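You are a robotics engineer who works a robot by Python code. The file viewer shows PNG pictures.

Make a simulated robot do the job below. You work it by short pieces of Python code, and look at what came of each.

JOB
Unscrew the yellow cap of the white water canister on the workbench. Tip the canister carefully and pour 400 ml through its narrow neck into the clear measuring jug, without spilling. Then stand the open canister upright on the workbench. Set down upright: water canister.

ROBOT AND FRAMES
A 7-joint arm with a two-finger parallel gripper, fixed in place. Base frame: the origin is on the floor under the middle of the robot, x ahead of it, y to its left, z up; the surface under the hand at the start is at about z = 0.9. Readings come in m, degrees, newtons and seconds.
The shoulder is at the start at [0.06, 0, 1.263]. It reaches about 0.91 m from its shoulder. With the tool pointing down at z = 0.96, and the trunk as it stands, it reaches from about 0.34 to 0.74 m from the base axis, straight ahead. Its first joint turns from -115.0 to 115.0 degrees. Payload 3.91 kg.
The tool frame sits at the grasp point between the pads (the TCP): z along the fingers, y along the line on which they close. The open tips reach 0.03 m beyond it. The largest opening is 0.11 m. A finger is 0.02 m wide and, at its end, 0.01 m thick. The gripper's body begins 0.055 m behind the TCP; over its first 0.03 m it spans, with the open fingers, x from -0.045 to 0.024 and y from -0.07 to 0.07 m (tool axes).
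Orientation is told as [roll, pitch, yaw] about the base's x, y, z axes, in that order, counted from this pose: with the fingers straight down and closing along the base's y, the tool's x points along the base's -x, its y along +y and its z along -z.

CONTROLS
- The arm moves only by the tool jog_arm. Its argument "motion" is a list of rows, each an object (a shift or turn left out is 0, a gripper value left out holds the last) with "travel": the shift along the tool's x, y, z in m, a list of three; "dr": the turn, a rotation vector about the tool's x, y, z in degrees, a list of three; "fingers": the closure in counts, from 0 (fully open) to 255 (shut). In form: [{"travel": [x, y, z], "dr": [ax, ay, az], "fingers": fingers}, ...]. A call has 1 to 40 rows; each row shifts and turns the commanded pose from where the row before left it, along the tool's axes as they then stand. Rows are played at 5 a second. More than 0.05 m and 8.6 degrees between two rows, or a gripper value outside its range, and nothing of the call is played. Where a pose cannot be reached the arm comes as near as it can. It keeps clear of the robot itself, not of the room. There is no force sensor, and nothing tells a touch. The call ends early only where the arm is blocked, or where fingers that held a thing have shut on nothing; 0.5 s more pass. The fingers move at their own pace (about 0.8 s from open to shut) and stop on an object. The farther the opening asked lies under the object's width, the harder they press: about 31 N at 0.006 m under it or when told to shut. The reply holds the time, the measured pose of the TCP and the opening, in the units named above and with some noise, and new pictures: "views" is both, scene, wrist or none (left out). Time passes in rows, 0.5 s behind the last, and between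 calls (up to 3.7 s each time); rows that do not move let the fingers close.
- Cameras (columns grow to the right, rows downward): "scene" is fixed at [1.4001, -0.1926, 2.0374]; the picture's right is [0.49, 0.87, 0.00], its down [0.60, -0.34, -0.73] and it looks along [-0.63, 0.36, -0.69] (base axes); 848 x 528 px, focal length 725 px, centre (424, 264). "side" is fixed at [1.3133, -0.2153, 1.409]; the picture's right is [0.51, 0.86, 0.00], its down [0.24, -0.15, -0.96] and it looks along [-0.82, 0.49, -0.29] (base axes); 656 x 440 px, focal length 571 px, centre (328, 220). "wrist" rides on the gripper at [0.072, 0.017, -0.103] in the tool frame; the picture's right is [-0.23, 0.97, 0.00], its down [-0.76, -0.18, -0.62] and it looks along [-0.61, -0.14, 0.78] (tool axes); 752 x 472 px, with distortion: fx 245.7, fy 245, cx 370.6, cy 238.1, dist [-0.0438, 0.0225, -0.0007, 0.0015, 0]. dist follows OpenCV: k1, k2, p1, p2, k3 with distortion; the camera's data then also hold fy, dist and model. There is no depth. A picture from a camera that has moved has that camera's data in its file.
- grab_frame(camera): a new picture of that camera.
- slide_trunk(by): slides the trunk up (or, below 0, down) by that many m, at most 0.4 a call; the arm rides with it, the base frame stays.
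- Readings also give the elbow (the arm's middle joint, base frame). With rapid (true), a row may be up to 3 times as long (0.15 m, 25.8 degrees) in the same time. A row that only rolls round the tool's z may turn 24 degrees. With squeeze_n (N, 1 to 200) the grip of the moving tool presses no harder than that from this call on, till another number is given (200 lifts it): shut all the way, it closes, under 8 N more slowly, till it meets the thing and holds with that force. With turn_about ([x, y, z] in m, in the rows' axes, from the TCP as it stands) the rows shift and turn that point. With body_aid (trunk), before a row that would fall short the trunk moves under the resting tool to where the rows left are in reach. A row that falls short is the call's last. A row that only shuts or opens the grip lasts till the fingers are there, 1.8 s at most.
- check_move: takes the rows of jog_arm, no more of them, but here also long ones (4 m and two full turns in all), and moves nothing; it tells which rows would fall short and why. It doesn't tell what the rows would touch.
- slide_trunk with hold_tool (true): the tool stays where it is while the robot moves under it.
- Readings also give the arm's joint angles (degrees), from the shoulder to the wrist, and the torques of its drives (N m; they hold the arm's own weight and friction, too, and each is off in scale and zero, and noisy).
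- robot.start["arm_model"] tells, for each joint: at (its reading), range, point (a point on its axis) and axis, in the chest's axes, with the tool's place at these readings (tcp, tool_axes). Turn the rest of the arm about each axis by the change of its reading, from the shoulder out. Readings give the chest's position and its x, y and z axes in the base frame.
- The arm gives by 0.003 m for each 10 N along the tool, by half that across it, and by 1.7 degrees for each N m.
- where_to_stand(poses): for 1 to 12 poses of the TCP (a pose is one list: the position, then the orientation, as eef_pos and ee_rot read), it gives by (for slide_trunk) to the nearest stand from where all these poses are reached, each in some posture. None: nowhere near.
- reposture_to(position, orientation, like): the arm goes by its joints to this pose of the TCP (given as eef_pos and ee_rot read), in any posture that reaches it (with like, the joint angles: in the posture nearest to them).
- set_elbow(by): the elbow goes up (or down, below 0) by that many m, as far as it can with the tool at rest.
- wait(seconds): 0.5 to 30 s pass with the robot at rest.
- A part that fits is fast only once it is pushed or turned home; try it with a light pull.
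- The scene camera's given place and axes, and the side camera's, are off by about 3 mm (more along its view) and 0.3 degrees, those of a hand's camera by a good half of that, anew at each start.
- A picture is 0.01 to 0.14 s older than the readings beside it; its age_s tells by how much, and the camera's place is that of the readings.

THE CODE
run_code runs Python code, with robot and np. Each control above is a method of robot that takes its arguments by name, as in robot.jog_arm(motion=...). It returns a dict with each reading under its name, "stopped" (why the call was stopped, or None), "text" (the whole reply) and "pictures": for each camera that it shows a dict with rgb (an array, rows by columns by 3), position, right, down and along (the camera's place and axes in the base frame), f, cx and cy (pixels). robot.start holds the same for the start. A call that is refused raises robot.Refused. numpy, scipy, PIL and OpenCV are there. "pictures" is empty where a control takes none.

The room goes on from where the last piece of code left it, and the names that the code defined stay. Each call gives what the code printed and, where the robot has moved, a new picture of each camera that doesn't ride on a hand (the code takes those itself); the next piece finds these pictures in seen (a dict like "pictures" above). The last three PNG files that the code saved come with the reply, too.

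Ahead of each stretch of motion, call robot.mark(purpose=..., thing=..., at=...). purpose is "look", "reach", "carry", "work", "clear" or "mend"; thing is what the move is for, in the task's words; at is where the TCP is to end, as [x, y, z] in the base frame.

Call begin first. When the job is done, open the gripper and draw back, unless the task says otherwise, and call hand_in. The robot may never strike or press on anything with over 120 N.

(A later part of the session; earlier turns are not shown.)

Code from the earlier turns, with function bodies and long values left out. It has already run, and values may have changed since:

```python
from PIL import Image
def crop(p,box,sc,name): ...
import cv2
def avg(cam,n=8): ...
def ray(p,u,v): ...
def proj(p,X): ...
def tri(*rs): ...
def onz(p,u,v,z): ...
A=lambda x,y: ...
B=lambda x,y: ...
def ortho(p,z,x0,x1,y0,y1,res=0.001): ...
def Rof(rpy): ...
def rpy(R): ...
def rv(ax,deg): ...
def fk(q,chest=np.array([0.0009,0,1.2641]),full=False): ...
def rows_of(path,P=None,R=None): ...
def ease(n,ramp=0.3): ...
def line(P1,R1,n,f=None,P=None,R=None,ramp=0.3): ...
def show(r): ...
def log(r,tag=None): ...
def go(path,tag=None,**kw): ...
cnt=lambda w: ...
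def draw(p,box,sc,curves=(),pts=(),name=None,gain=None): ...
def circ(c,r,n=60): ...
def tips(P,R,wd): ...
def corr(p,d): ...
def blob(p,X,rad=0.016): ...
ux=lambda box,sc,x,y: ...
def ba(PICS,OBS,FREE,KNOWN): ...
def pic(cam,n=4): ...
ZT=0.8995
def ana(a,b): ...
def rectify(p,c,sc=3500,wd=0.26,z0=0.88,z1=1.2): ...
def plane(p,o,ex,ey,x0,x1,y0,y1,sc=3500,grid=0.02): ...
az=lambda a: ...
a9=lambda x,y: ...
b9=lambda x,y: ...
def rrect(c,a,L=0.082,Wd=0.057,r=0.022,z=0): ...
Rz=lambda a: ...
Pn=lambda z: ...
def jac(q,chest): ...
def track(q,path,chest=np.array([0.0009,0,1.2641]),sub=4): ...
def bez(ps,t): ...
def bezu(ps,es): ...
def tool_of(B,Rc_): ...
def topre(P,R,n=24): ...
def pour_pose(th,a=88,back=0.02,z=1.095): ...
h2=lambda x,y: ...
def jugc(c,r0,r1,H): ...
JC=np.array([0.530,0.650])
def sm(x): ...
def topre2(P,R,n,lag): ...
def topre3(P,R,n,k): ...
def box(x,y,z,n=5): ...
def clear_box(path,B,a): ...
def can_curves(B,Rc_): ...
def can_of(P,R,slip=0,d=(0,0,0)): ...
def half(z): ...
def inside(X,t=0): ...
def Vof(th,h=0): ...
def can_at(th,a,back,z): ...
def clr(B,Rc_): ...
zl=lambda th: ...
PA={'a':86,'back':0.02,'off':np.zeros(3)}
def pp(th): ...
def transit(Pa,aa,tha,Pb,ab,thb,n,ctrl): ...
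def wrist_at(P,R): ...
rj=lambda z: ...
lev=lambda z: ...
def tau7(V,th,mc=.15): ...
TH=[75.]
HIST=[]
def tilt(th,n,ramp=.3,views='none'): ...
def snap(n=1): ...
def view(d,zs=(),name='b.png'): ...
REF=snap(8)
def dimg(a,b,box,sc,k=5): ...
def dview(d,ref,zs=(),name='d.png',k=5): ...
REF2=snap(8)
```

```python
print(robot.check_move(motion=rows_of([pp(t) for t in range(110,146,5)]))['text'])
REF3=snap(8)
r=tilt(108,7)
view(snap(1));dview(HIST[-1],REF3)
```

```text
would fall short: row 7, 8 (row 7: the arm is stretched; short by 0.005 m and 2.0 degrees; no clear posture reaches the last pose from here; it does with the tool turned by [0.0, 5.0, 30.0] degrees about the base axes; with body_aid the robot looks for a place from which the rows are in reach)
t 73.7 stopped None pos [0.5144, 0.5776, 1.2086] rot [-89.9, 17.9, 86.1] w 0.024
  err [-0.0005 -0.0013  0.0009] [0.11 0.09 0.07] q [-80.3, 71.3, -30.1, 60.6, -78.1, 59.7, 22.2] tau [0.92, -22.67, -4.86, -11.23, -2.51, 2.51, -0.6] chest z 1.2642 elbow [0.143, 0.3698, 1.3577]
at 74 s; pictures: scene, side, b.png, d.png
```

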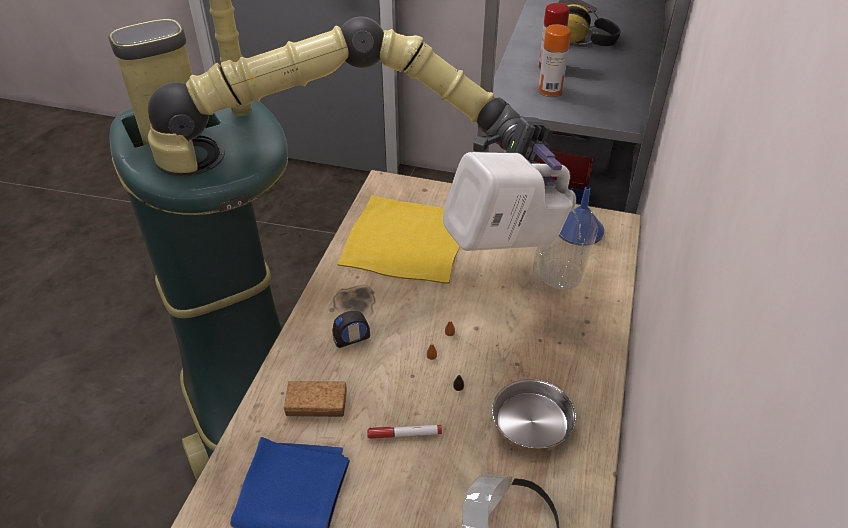

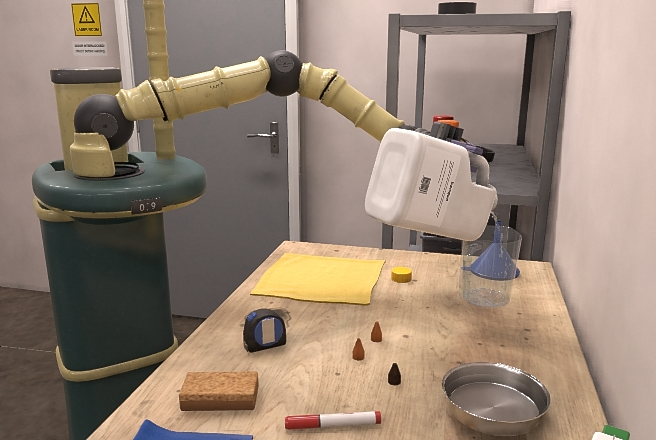

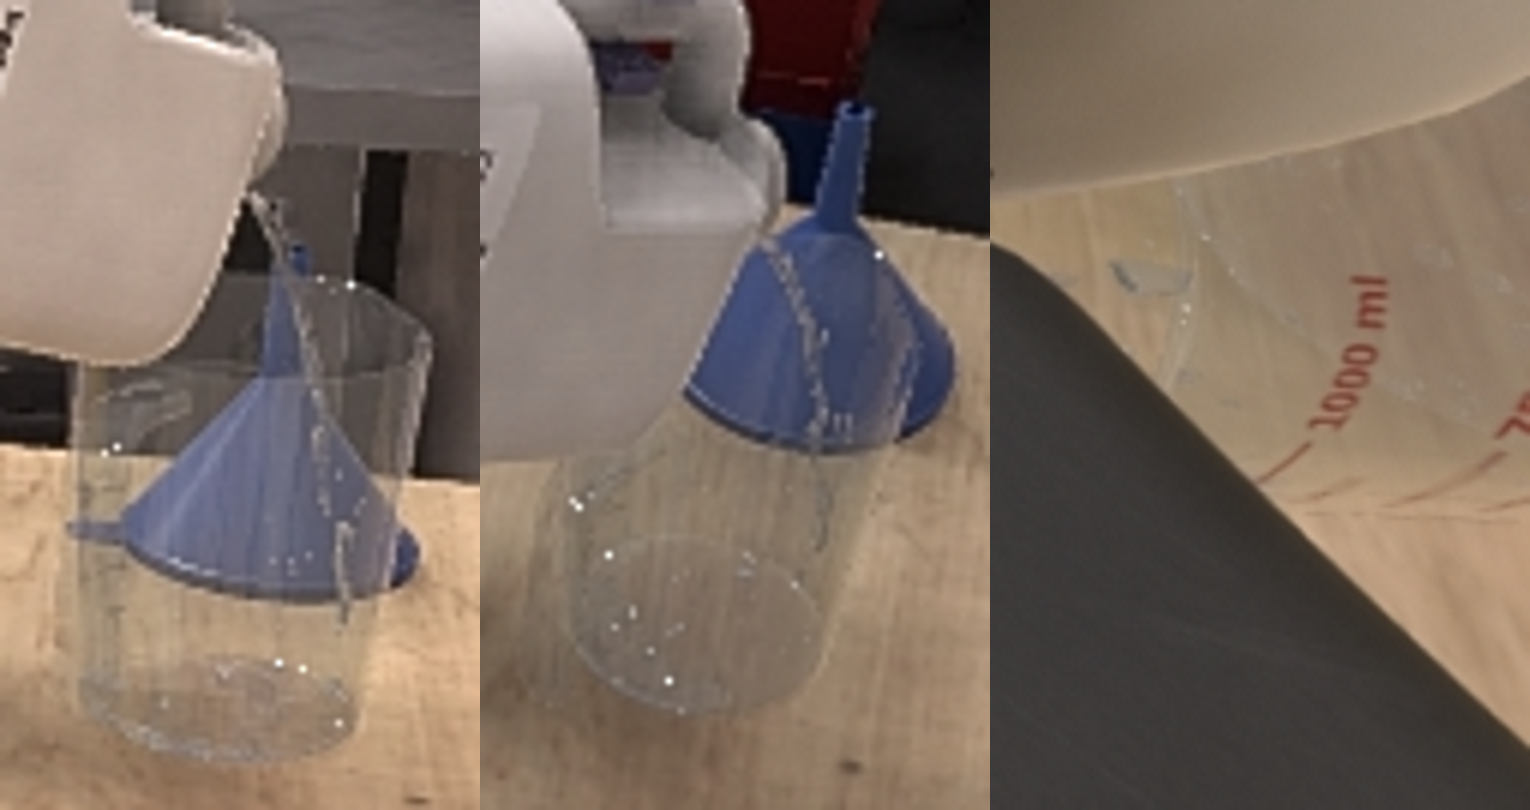

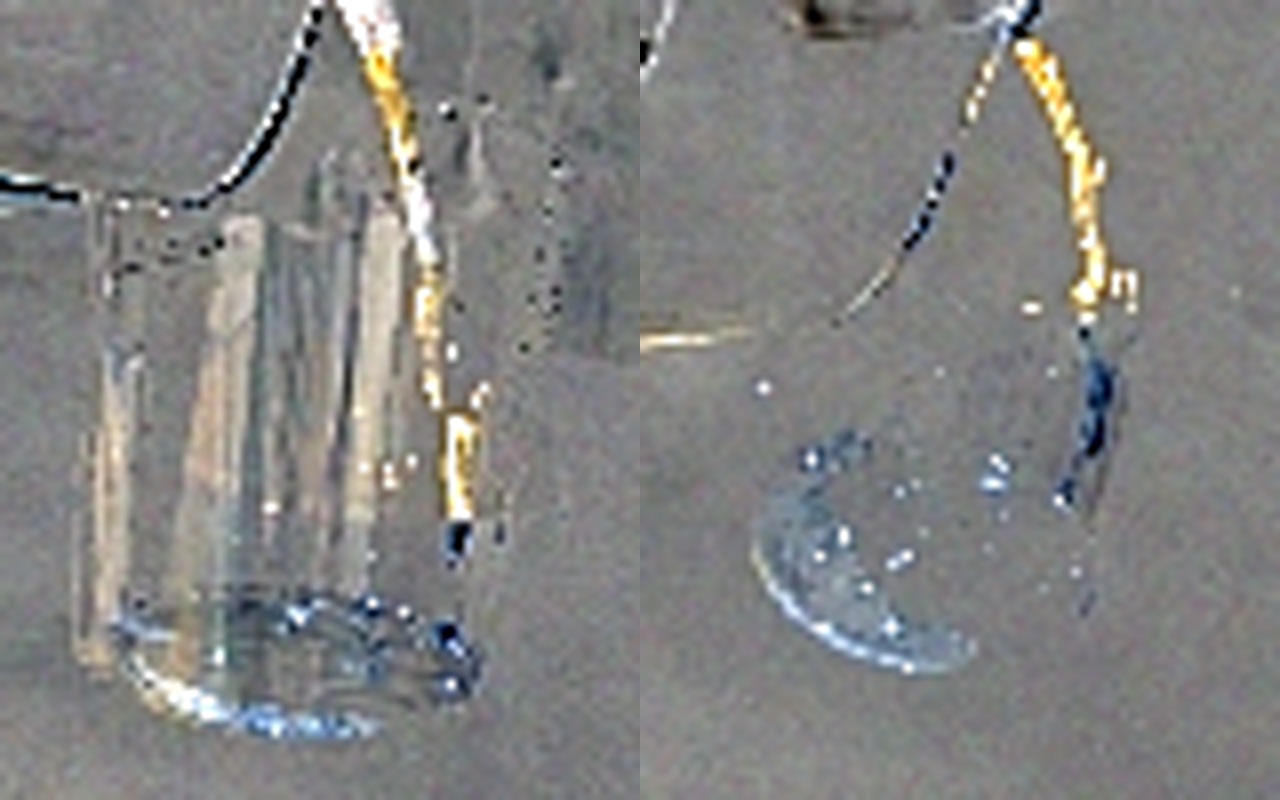

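```python
d0=HIST[-1]
def onplane(p,uv,o,n):
    a,d=ray(p,*uv);return a+d*((o-a)@n)/(d@n)
J3=np.array([JC[0],JC[1],0])
for key,box,pts in(('sd',(450,215),[(360,10),(395,110),(420,210),(430,330),(460,450),(458,540)]),('sc',(525,205),[(390,50),(432,130),(452,290),(460,400)])):
    for x,y in pts:
        X=onplane(d0[key],ux(box,8,x,y),J3,az(176));print(key,round((X-J3)@az(86),3),round(X[2],3))
d=snap(4);view(d);dview(d,REF3)
```

```text
sd 0.005 1.081
sd 0.02 1.052
sd 0.032 1.023
sd 0.04 0.988
sd 0.055 0.951
sd 0.057 0.925
sc 0.004 1.08
sc 0.023 1.046
sc 0.041 0.983
sc 0.052 0.938
at 80 s; pictures: b.png, d.png
```

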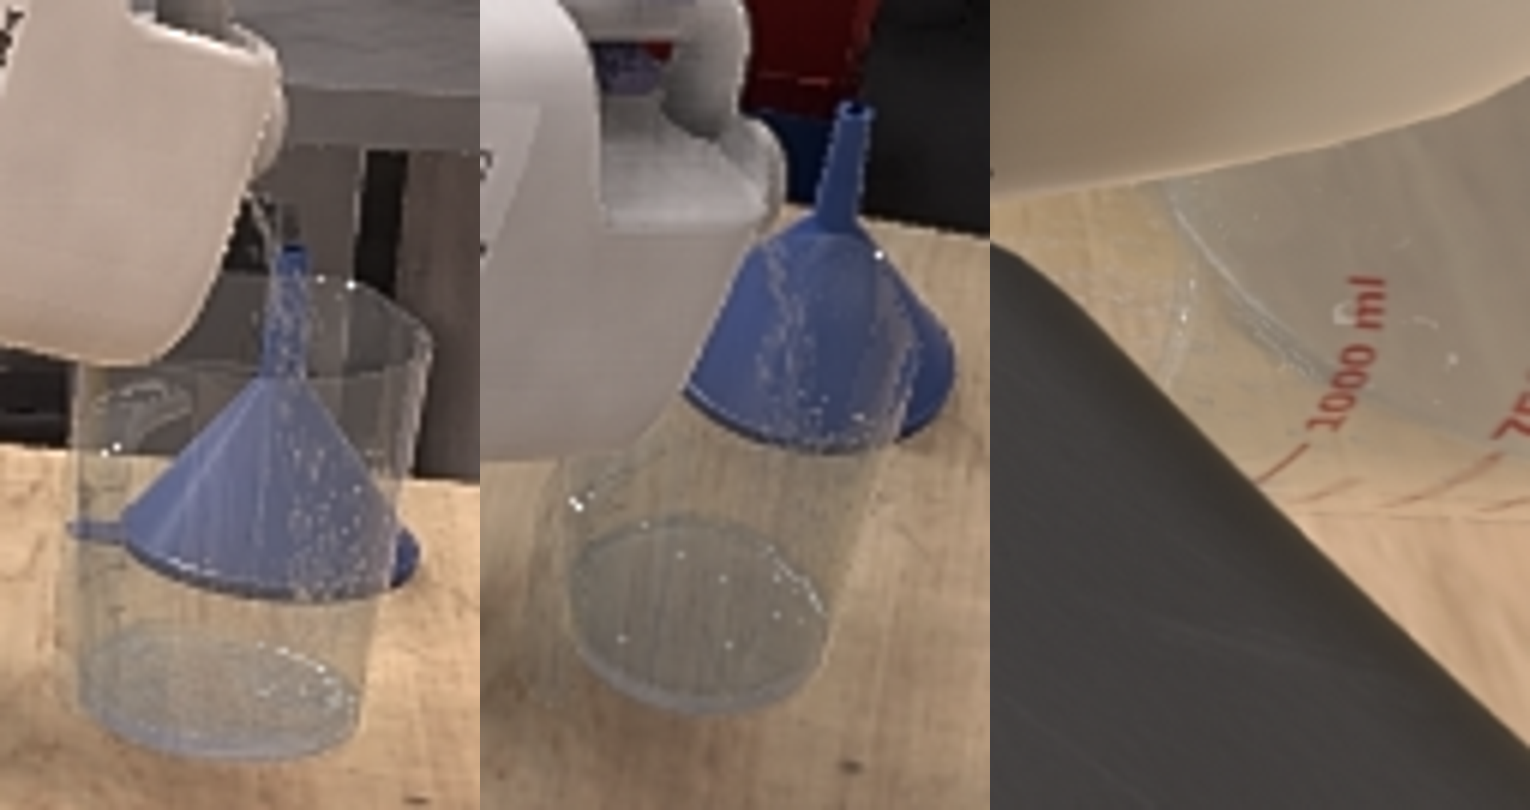

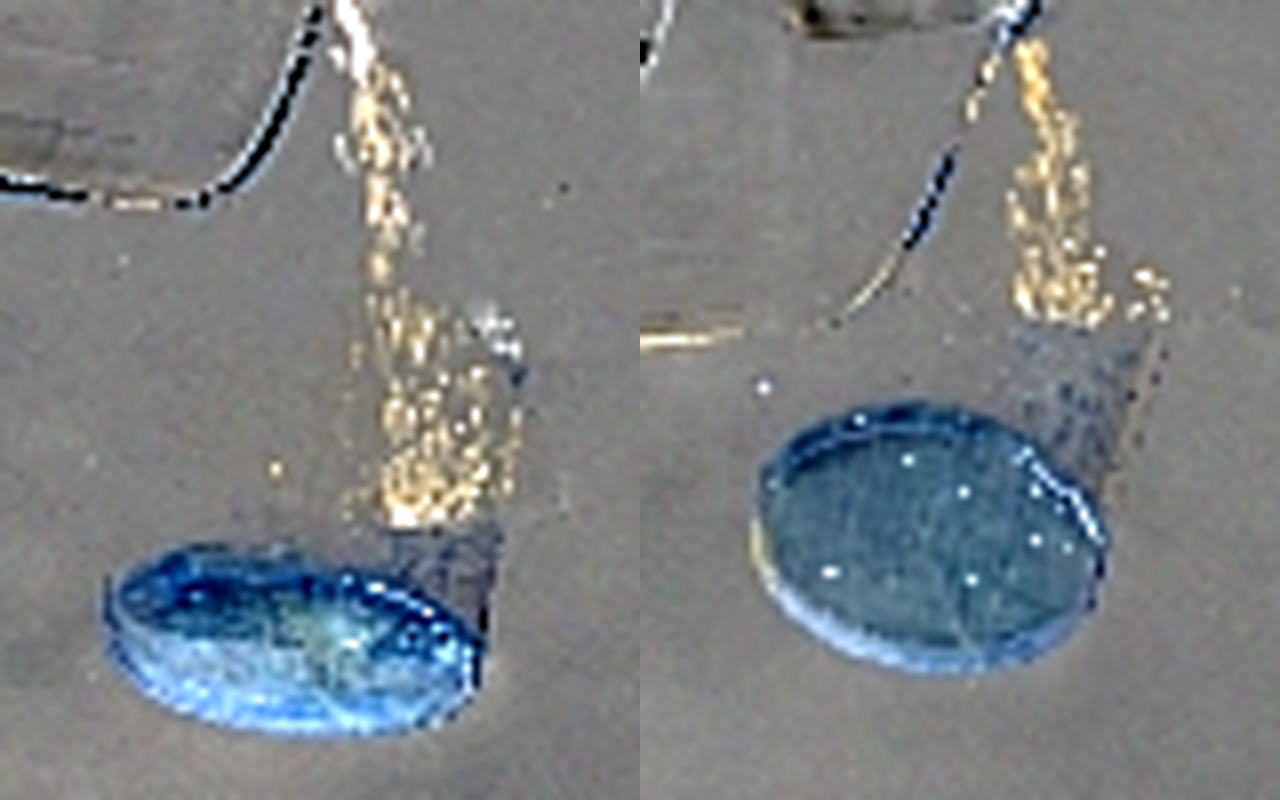

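```python
from scipy.ndimage import map_coordinates
rj=lambda z:0.0475+0.0112*(z-ZT)/.146
_z=np.linspace(0.9018,1.03,400);_v=np.r_[0,np.cumsum(np.pi*rj(_z[1:])**2*np.diff(_z))]*1e6
vol=lambda z:float(np.interp(z,_z,_v))
print('model marks',[round(float(np.interp(v,_v,_z)),4) for v in(250,400,500,750)])
def chroma(p):
    a=p['rgbf']+4;return np.log(a[...,2]/a[...,0])
def arc(z,a0,a1,n=60):
    a=np.radians(np.linspace(a0,a1,n));return np.stack([JC[0]+rj(z)*np.cos(a),JC[1]+rj(z)*np.sin(a),0*a+z],1)
def samp(im,uv): return map_coordinates(im,[uv[:,1],uv[:,0]],order=1,mode='nearest')
def level(d,ref):
    out={};zs=np.arange(.903,.975,.0005)
    for key,(a0,a1),dz in(('sd',(110,175),.002),('sc',(110,175),.003),('w',(60,130),.002)):
        c=chroma(d[key])-(chroma(ref[key]) if key!='w' else 0);sc_=[]
        for z in zs:
            u0=proj(d[key],arc(z-dz,a0,a1));u1=proj(d[key],arc(z+dz,a0,a1));e=samp(c,u0)-samp(c,u1)
            if key=='w':
                m=(u1[:,1]>322-(u1[:,0]-617)*.17)&(u1[:,1]<322+(u1[:,0]-617)*.95)&(u0[:,1]>322-(u0[:,0]-617)*.17)&(u0[:,0]<750);e=e[m] if m.sum()>8 else np.zeros(1)
            sc_.append(np.median(e))
        i=int(np.argmax(sc_));out[key]=(round(float(zs[i]),4),round(vol(zs[i])),round(float(sc_[i]),3))
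    return out
print('before',level(HIST[-1],REF3))
print('clear',[round(clr(*can_at(t,86,.03,zl(t)))[0],3) for t in(110,120,130)])
path=[]
for e in ease(8):
    PA['back']=.02+.01*e;path.append(pp(108+2.5*e))
TH[0]=110.5
d=snap(1);print('now',level(d,REF3))
r=go(path,'tilt 110.5')
d=snap(1);print(level(d,REF3))
view(d);dview(d,REF3)
```

```text
model marks [0.935, 0.9534, 0.9651, 0.9928]
before {'sd': (0.9095, 56, 0.055), 'sc': (0.9125, 78, 0.071), 'w': (0.9115, 70, 0.056)}
clear [np.float64(0.017), np.float64(0.018), np.float64(0.018)]
now {'sd': (0.914, 89, 0.054), 'sc': (0.913, 81, 0.087), 'w': (0.9165, 108, 0.074)}
t 86.3 stopped None pos [0.5136, 0.5744, 1.2081] rot [-89.9, 20.2, 86.0] w 0.024
  err [-0.001   0.0006  0.001 ] [ 0.31  0.07 -0.03] q [-80.6, 70.9, -30.3, 62.1, -78.6, 59.4, 21.1] tau [0.73, -21.54, -4.78, -11.04, -2.32, 2.62, -0.48] chest z 1.2642 elbow [0.1378, 0.3692, 1.3586]
{'sd': (0.9165, 108, 0.053), 'sc': (0.9165, 108, 0.092), 'w': (0.913, 81, 0.042)}
at 87 s; pictures: scene, side, b.png, d.png
```

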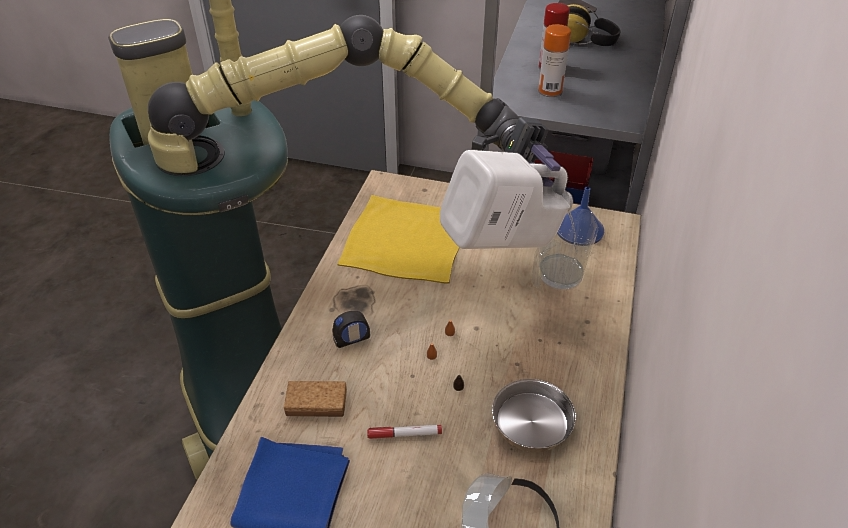

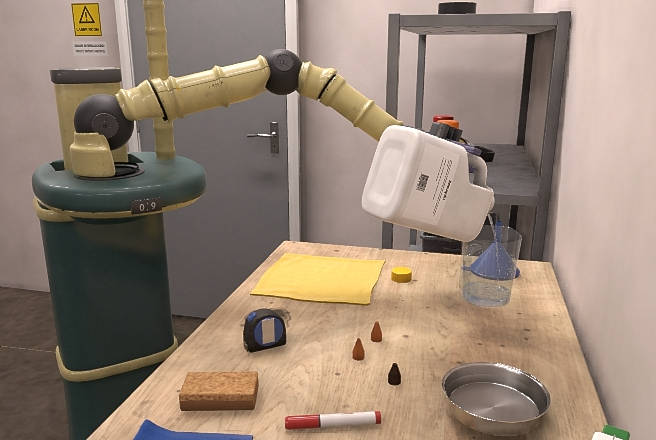

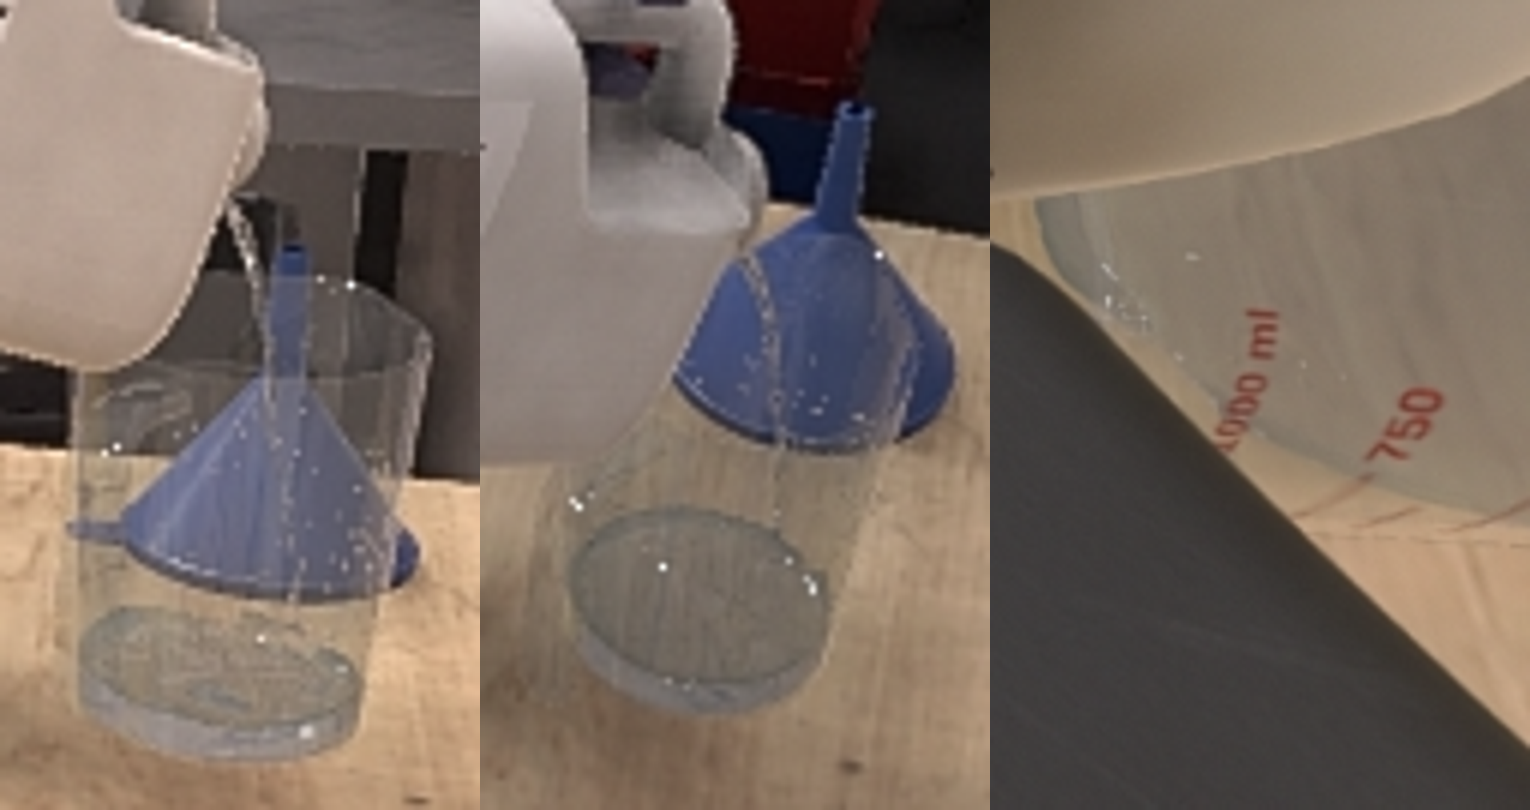

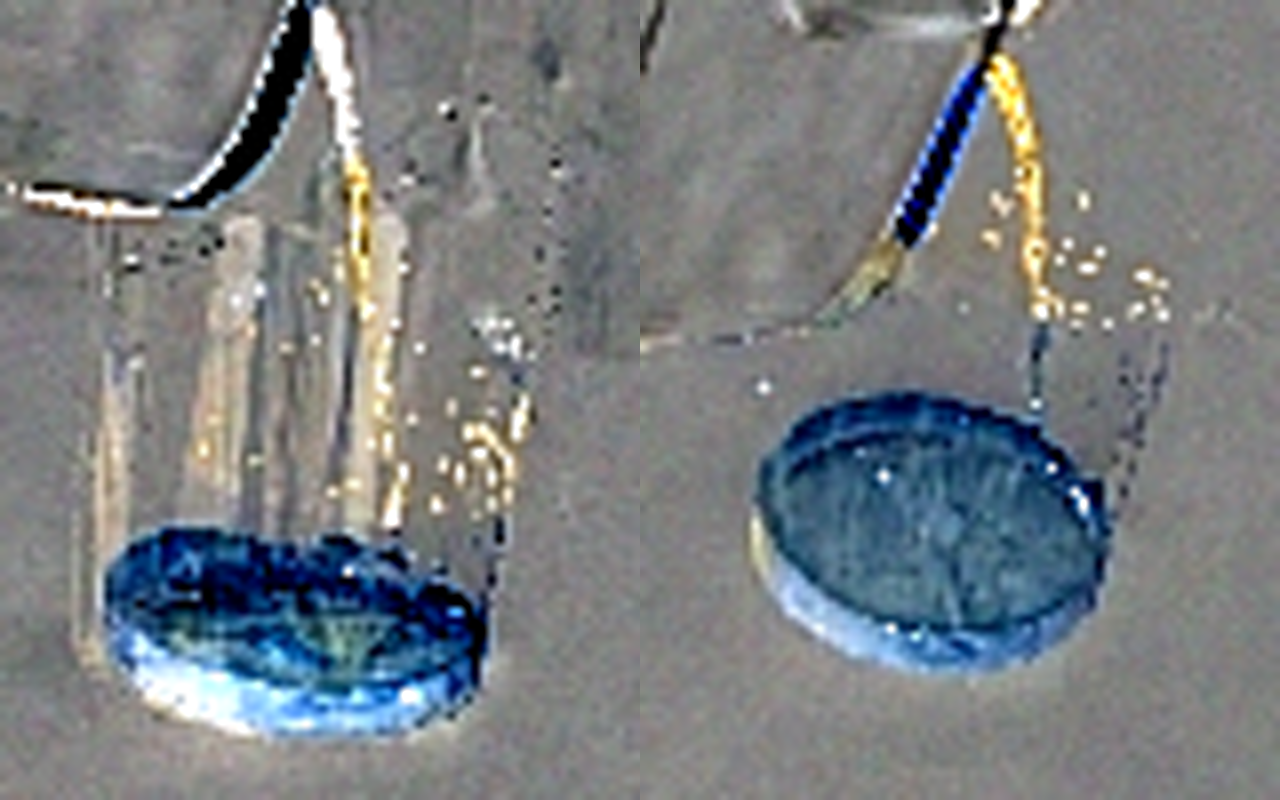

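```python
def near(d,ref):
    out={};zs=np.arange(.908,.975,.0005)
    for key,dz in(('sd',.002),('sc',.0028)):
        c=np.log(d[key]['rgbf'].mean(2)+4)-np.log(ref[key]['rgbf'].mean(2)+4)
        sc_=[np.median(samp(c,proj(d[key],arc(z-dz,-95,5)))-samp(c,proj(d[key],arc(z+dz,-95,5)))) for z in zs]
        i=int(np.argmax(sc_));out[key]=(round(float(zs[i]),4),round(vol(zs[i])),round(float(sc_[i]),3))
    return out
d=snap(1);L=level(d,REF3);print(L,near(d,REF3))
V=(L['sd'][1]+L['sc'][1])/2
slope=max(30,(V+20-92)/2.5);step=float(np.clip((280-V-20)/slope,0.5,4));print(V,slope,step)
r=tilt(110.5+step,int(6+step*5),ramp=.15)
d=snap(1);print(level(d,REF3),near(d,REF3))
view(d);dview(d,REF3)
```

```text
{'sd': (0.921, 141, 0.068), 'sc': (0.924, 164, 0.087), 'w': (0.9175, 115, 0.05)} {'sd': (0.9235, 161, 0.101), 'sc': (0.922, 149, 0.113)}
152.5 32.2 3.3385093167701863
t 95.9 stopped None pos [0.5133, 0.5799, 1.2081] rot [-89.9, 23.8, 86.1] w 0.024
  err [-0.0017 -0.0005  0.0011] [0.04 0.09 0.06] q [-80.1, 71.4, -29.7, 60.0, -78.1, 60.0, 15.8] tau [0.98, -21.68, -4.48, -10.21, -2.22, 2.13, -0.45] chest z 1.2642 elbow [0.1438, 0.3707, 1.3544]
{'sd': (0.9275, 191, 0.131), 'sc': (0.9305, 215, 0.104), 'w': (0.903, 9, 0.0)} {'sd': (0.932, 226, 0.134), 'sc': (0.9265, 184, 0.089)}
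at 96 s; pictures: scene, side, b.png, d.png
```

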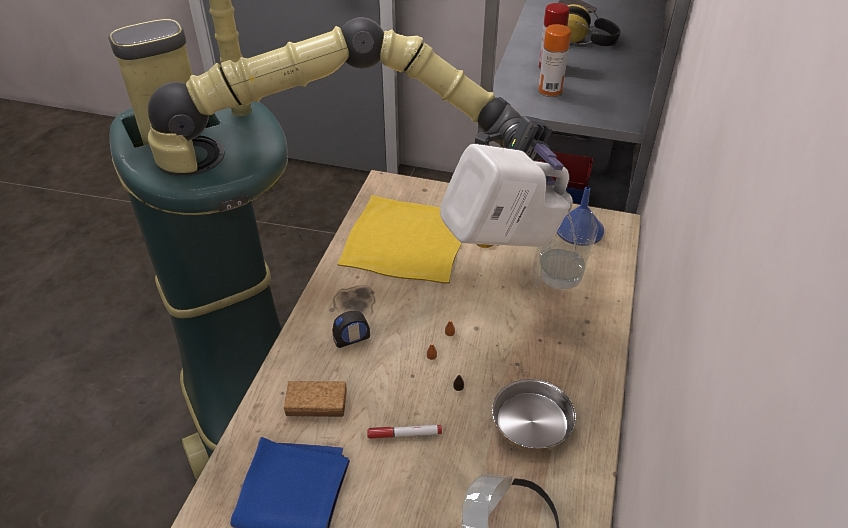

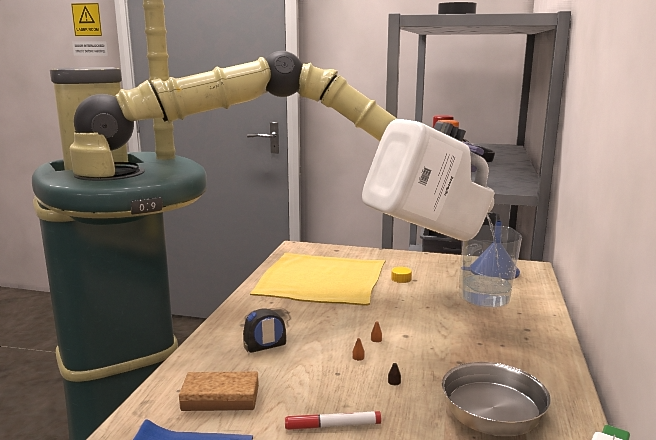

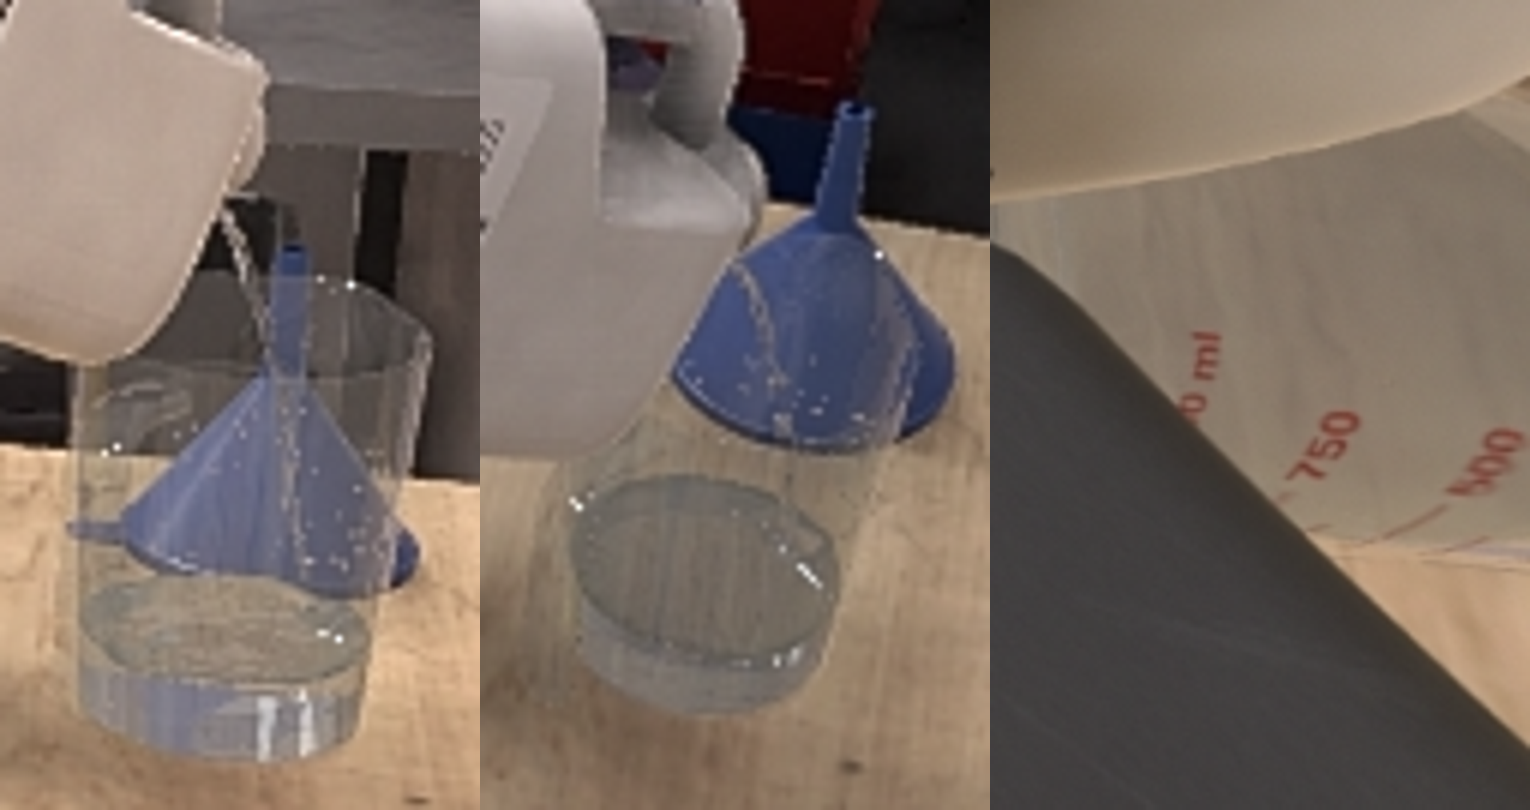

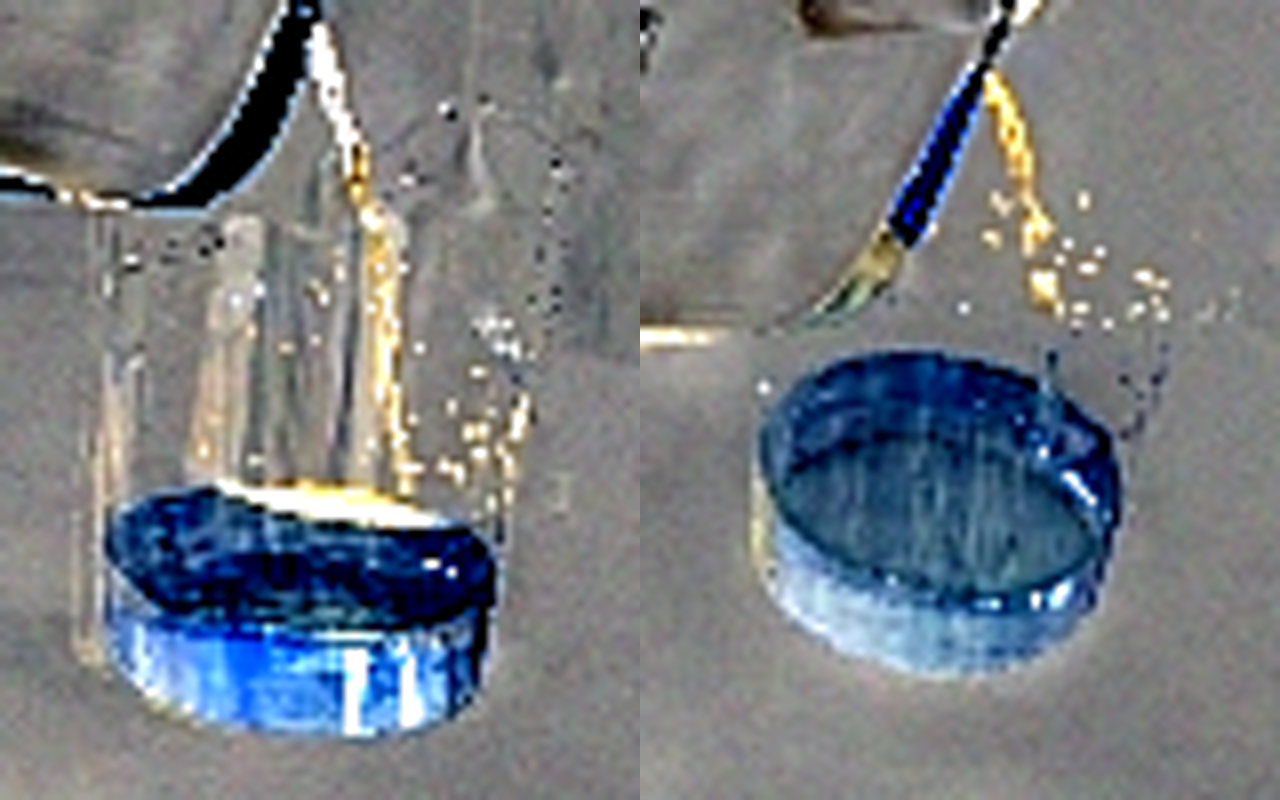

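```python
d=snap(1);print(level(d,REF3),near(d,REF3))
r=tilt(119,26,ramp=.15)
d=snap(1);print(level(d,REF3),near(d,REF3))
view(d);dview(d,REF3,[.9534],k=3)
```

```text
{'sd': (0.927, 187, 0.22), 'sc': (0.9355, 254, 0.099), 'w': (0.903, 9, 0.0)} {'sd': (0.9365, 262, 0.213), 'sc': (0.9365, 262, 0.12)}
t 106.6 stopped None pos [0.5161, 0.5902, 1.2059] rot [-89.9, 29.2, 85.9] w 0.024
  err [ 0.0003 -0.0007  0.0013] [-0.19  0.1  -0.15] q [-79.0, 73.3, -28.7, 55.1, -77.1, 61.3, 7.7] tau [0.73, -21.5, -3.86, -10.3, -2.07, 1.85, -0.4] chest z 1.2642 elbow [0.1482, 0.3719, 1.3448]
{'sd': (0.927, 187, 0.234), 'sc': (0.9455, 335, 0.101), 'w': (0.903, 9, 0.0)} {'sd': (0.9455, 335, 0.231), 'sc': (0.946, 339, 0.114)}
at 107 s; pictures: scene, side, b.png, d.png
```

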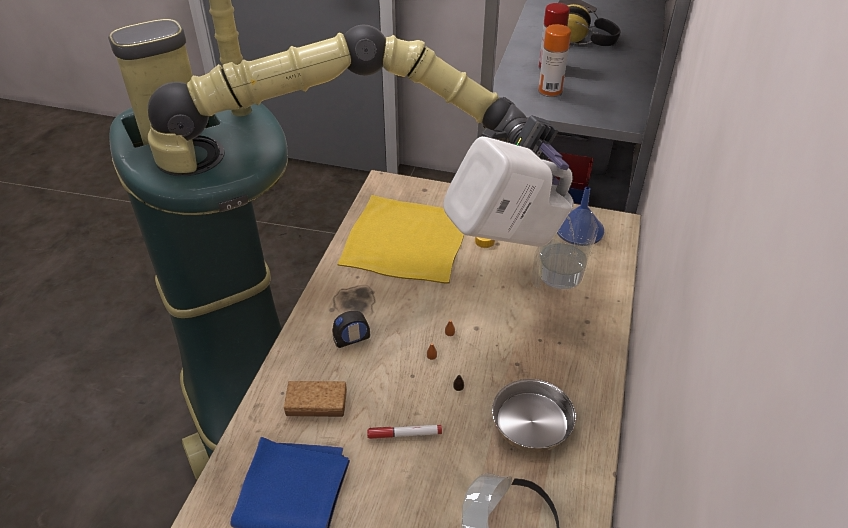

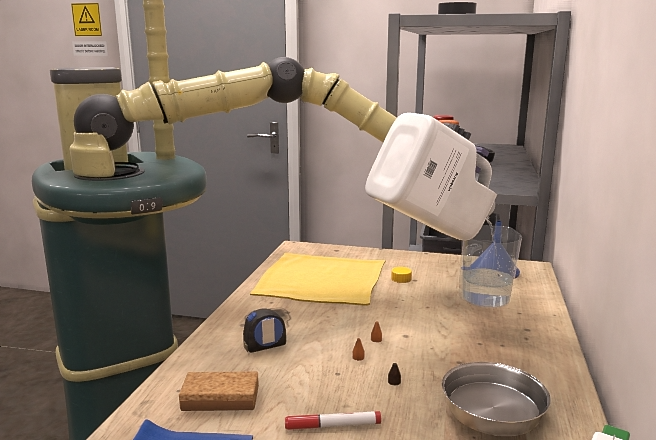

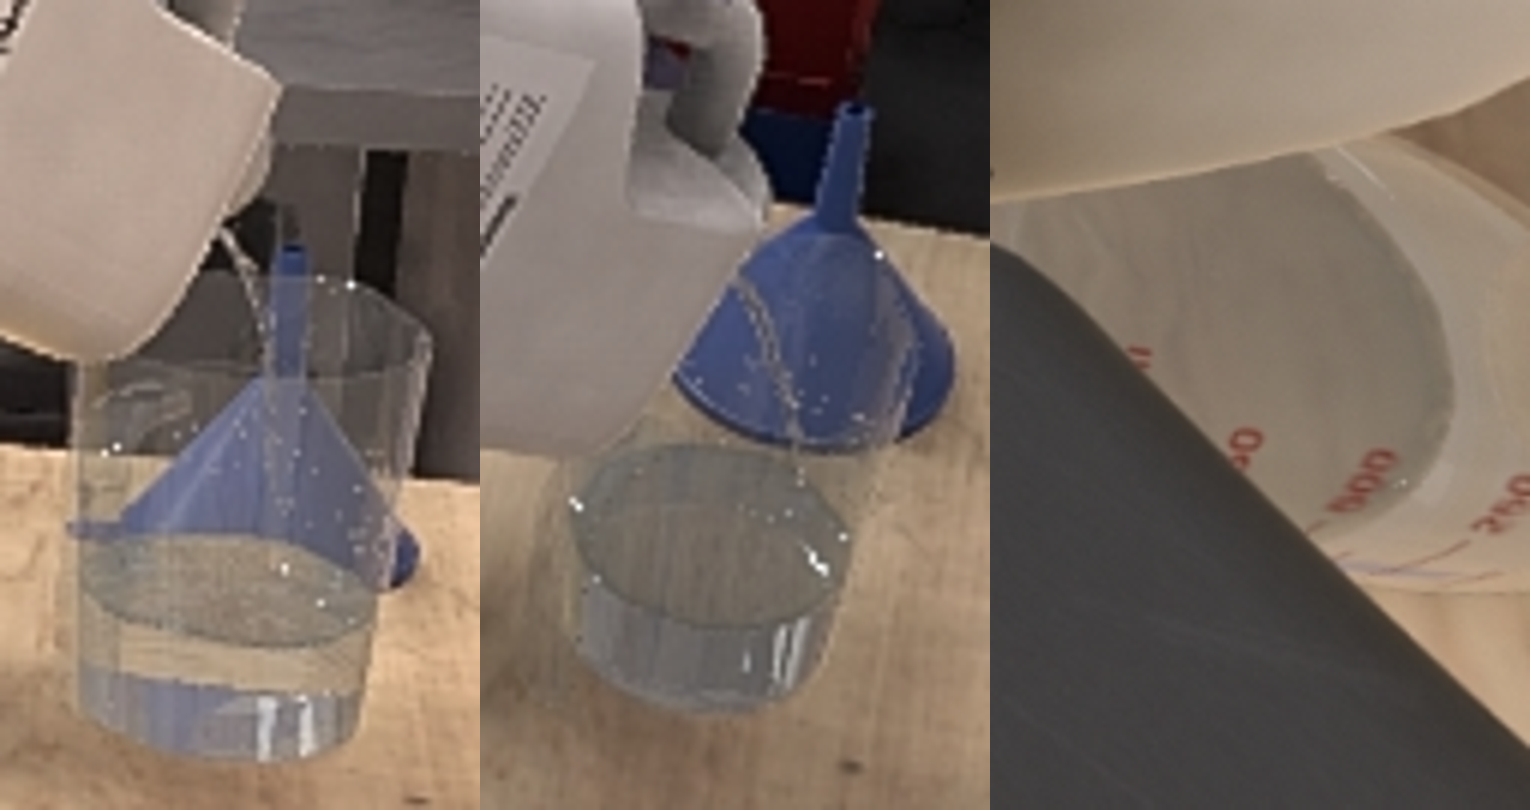

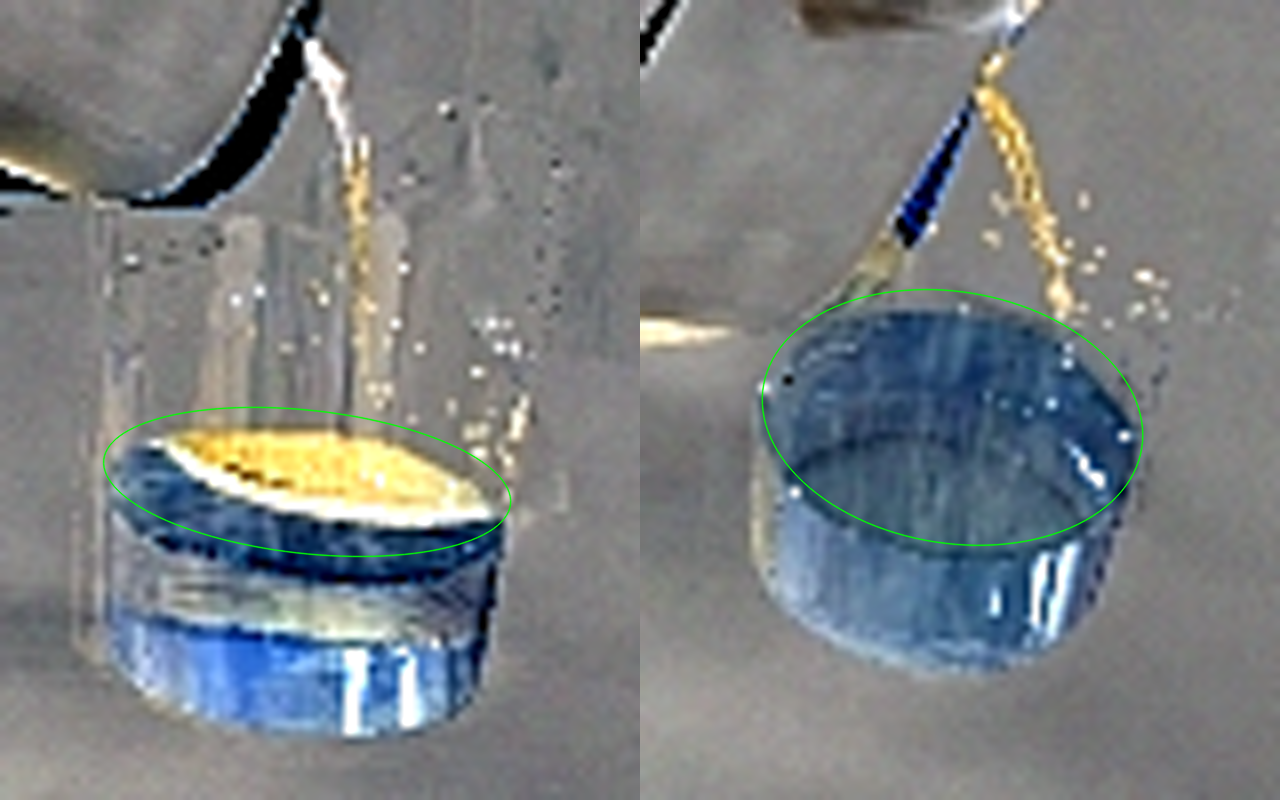

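```python
def edges(d,ref=REF3):
    zs=np.arange(.938,.968,.00025);out={}
    def peak(sc_):
        sc_=np.array(sc_);i=int(sc_.argmax());m=(sc_>.6*sc_[i])&(abs(zs-zs[i])<.004);w_=sc_[m]-.6*sc_[i];return float((zs[m]*w_).sum()/w_.sum())
    lum=lambda p:np.log(p['rgbf'].mean(2)+4)
    for nm,key,c,(a0,a1),dz in(('sd near','sd',lum(d['sd'])-lum(ref['sd']),(-85,-25),.002),('sd far','sd',-chroma(d['sd']),(100,160),.002),('sc near','sc',lum(d['sc'])-lum(ref['sc']),(-95,-20),.0028),('sc far','sc',chroma(d['sc'])-chroma(ref['sc']),(150,190),.003),('w near','w',lum(d['w']),(200,260),.0015)):
        z=peak([np.mean(samp(c,proj(d[key],arc(z-dz,a0,a1,30)))-samp(c,proj(d[key],arc(z+dz,a0,a1,30)))) for z in zs]);out[nm]=round(vol(z))
    return out
def unwrap(p,a0=165,a1=270,z0=.925,z1=.975,dr=0):
    a,z=np.meshgrid(np.radians(np.arange(a0,a1,.1)),np.arange(z1,z0,-.0001));rr=rj(z)+dr
    uv=proj(p,np.stack([JC[0]+rr*np.cos(a),JC[1]+rr*np.sin(a),z],2).reshape(-1,3)).reshape(*a.shape,2).astype(np.float32)
    im=cv2.remap(p['rgb'],uv[...,0],uv[...,1],cv2.INTER_CUBIC);im=np.clip((im.astype(float)-70)*2.2,0,255).astype(np.uint8)
    for v in(250,375,400,500):
        y=int((z1-np.interp(v,_v,_z))/.0001);cv2.line(im,(0,y),(im.shape[1],y),(0,255,0) if v==400 else (0,120,255),1);cv2.putText(im,str(v),(im.shape[1]-40,y-3),0,.5,(0,0,255),1)
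    return im
print('prev',edges(HIST[-1]))
d=snap(2);print(edges(d))
view(d);Image.fromarray(np.vstack([unwrap(d['w']),unwrap(d['w'],dr=.002)])).save('u.png')
```

```text
prev {'sd near': 336, 'sd far': 346, 'sc near': 346, 'sc far': 337, 'w near': 384}
{'sd near': 352, 'sd far': 388, 'sc near': 379, 'sc far': 393, 'w near': 419}
at 112 s; pictures: b.png, u.png
```

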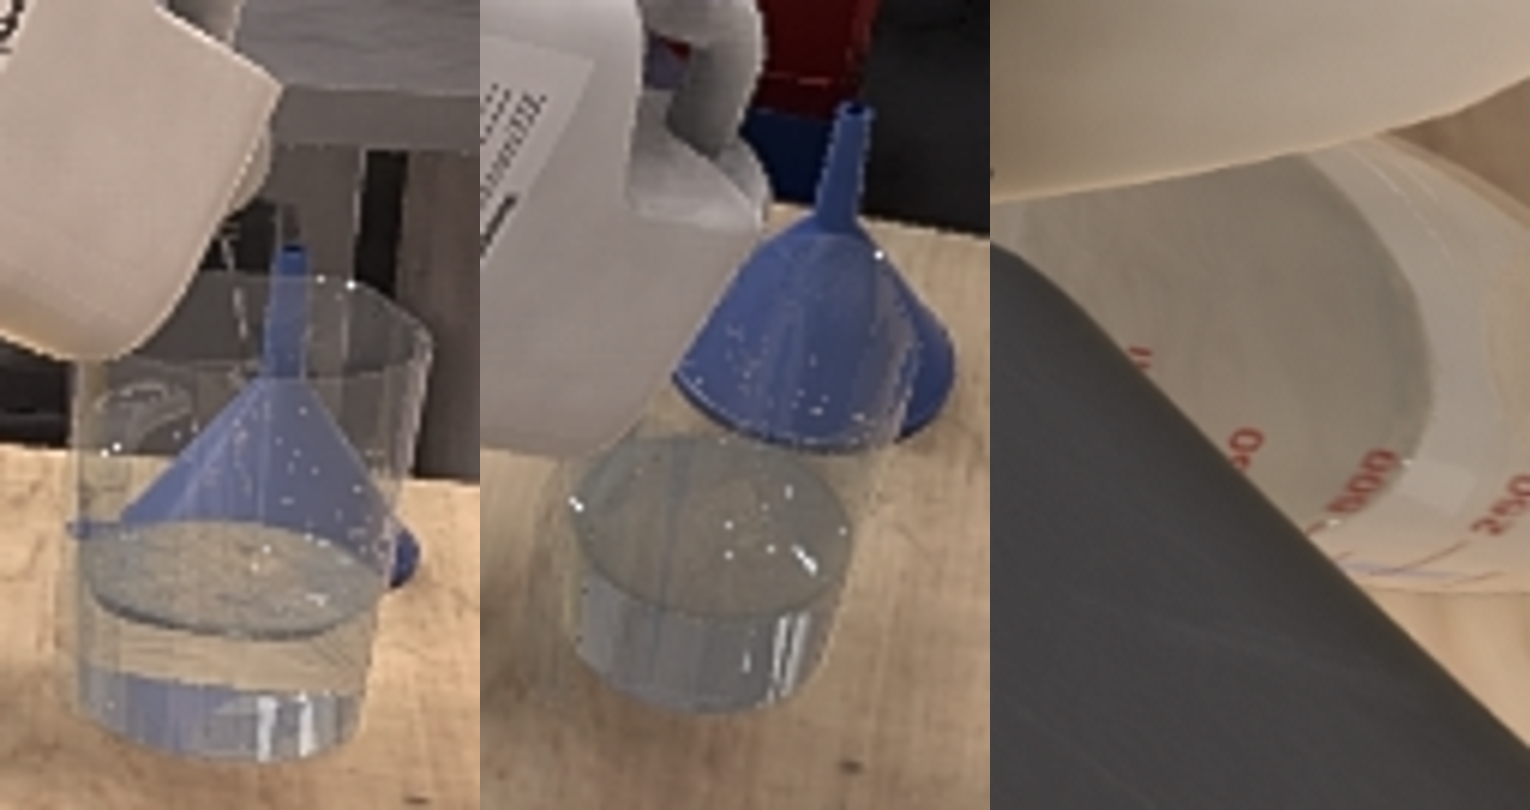

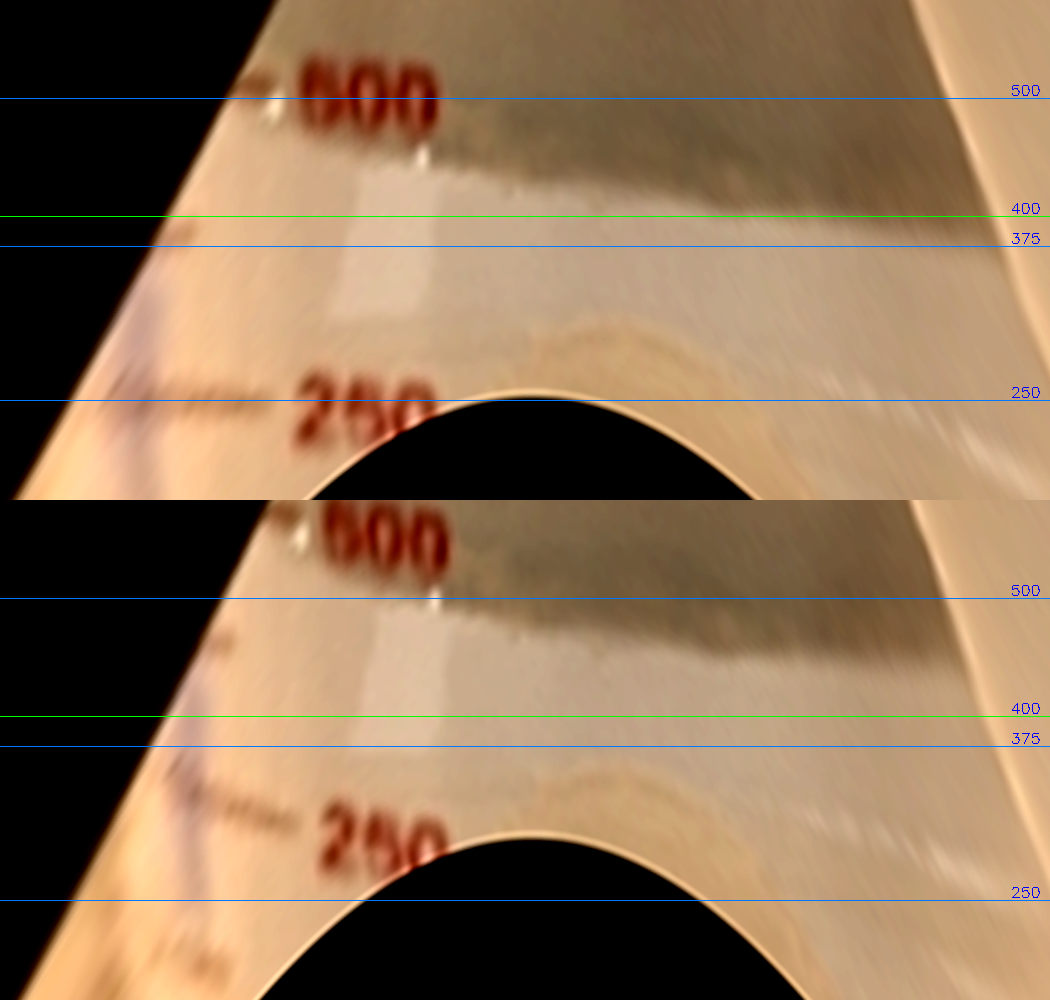

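```python
d=snap(3);print(edges(d))
view(d);dview(d,REF3,[.9534],k=3);Image.fromarray(unwrap(d['w'])).save('u.png')
```

```text
{'sd near': 356, 'sd far': 400, 'sc near': 394, 'sc far': 401, 'w near': 429}
at 117 s; pictures: b.png, d.png, u.png
```

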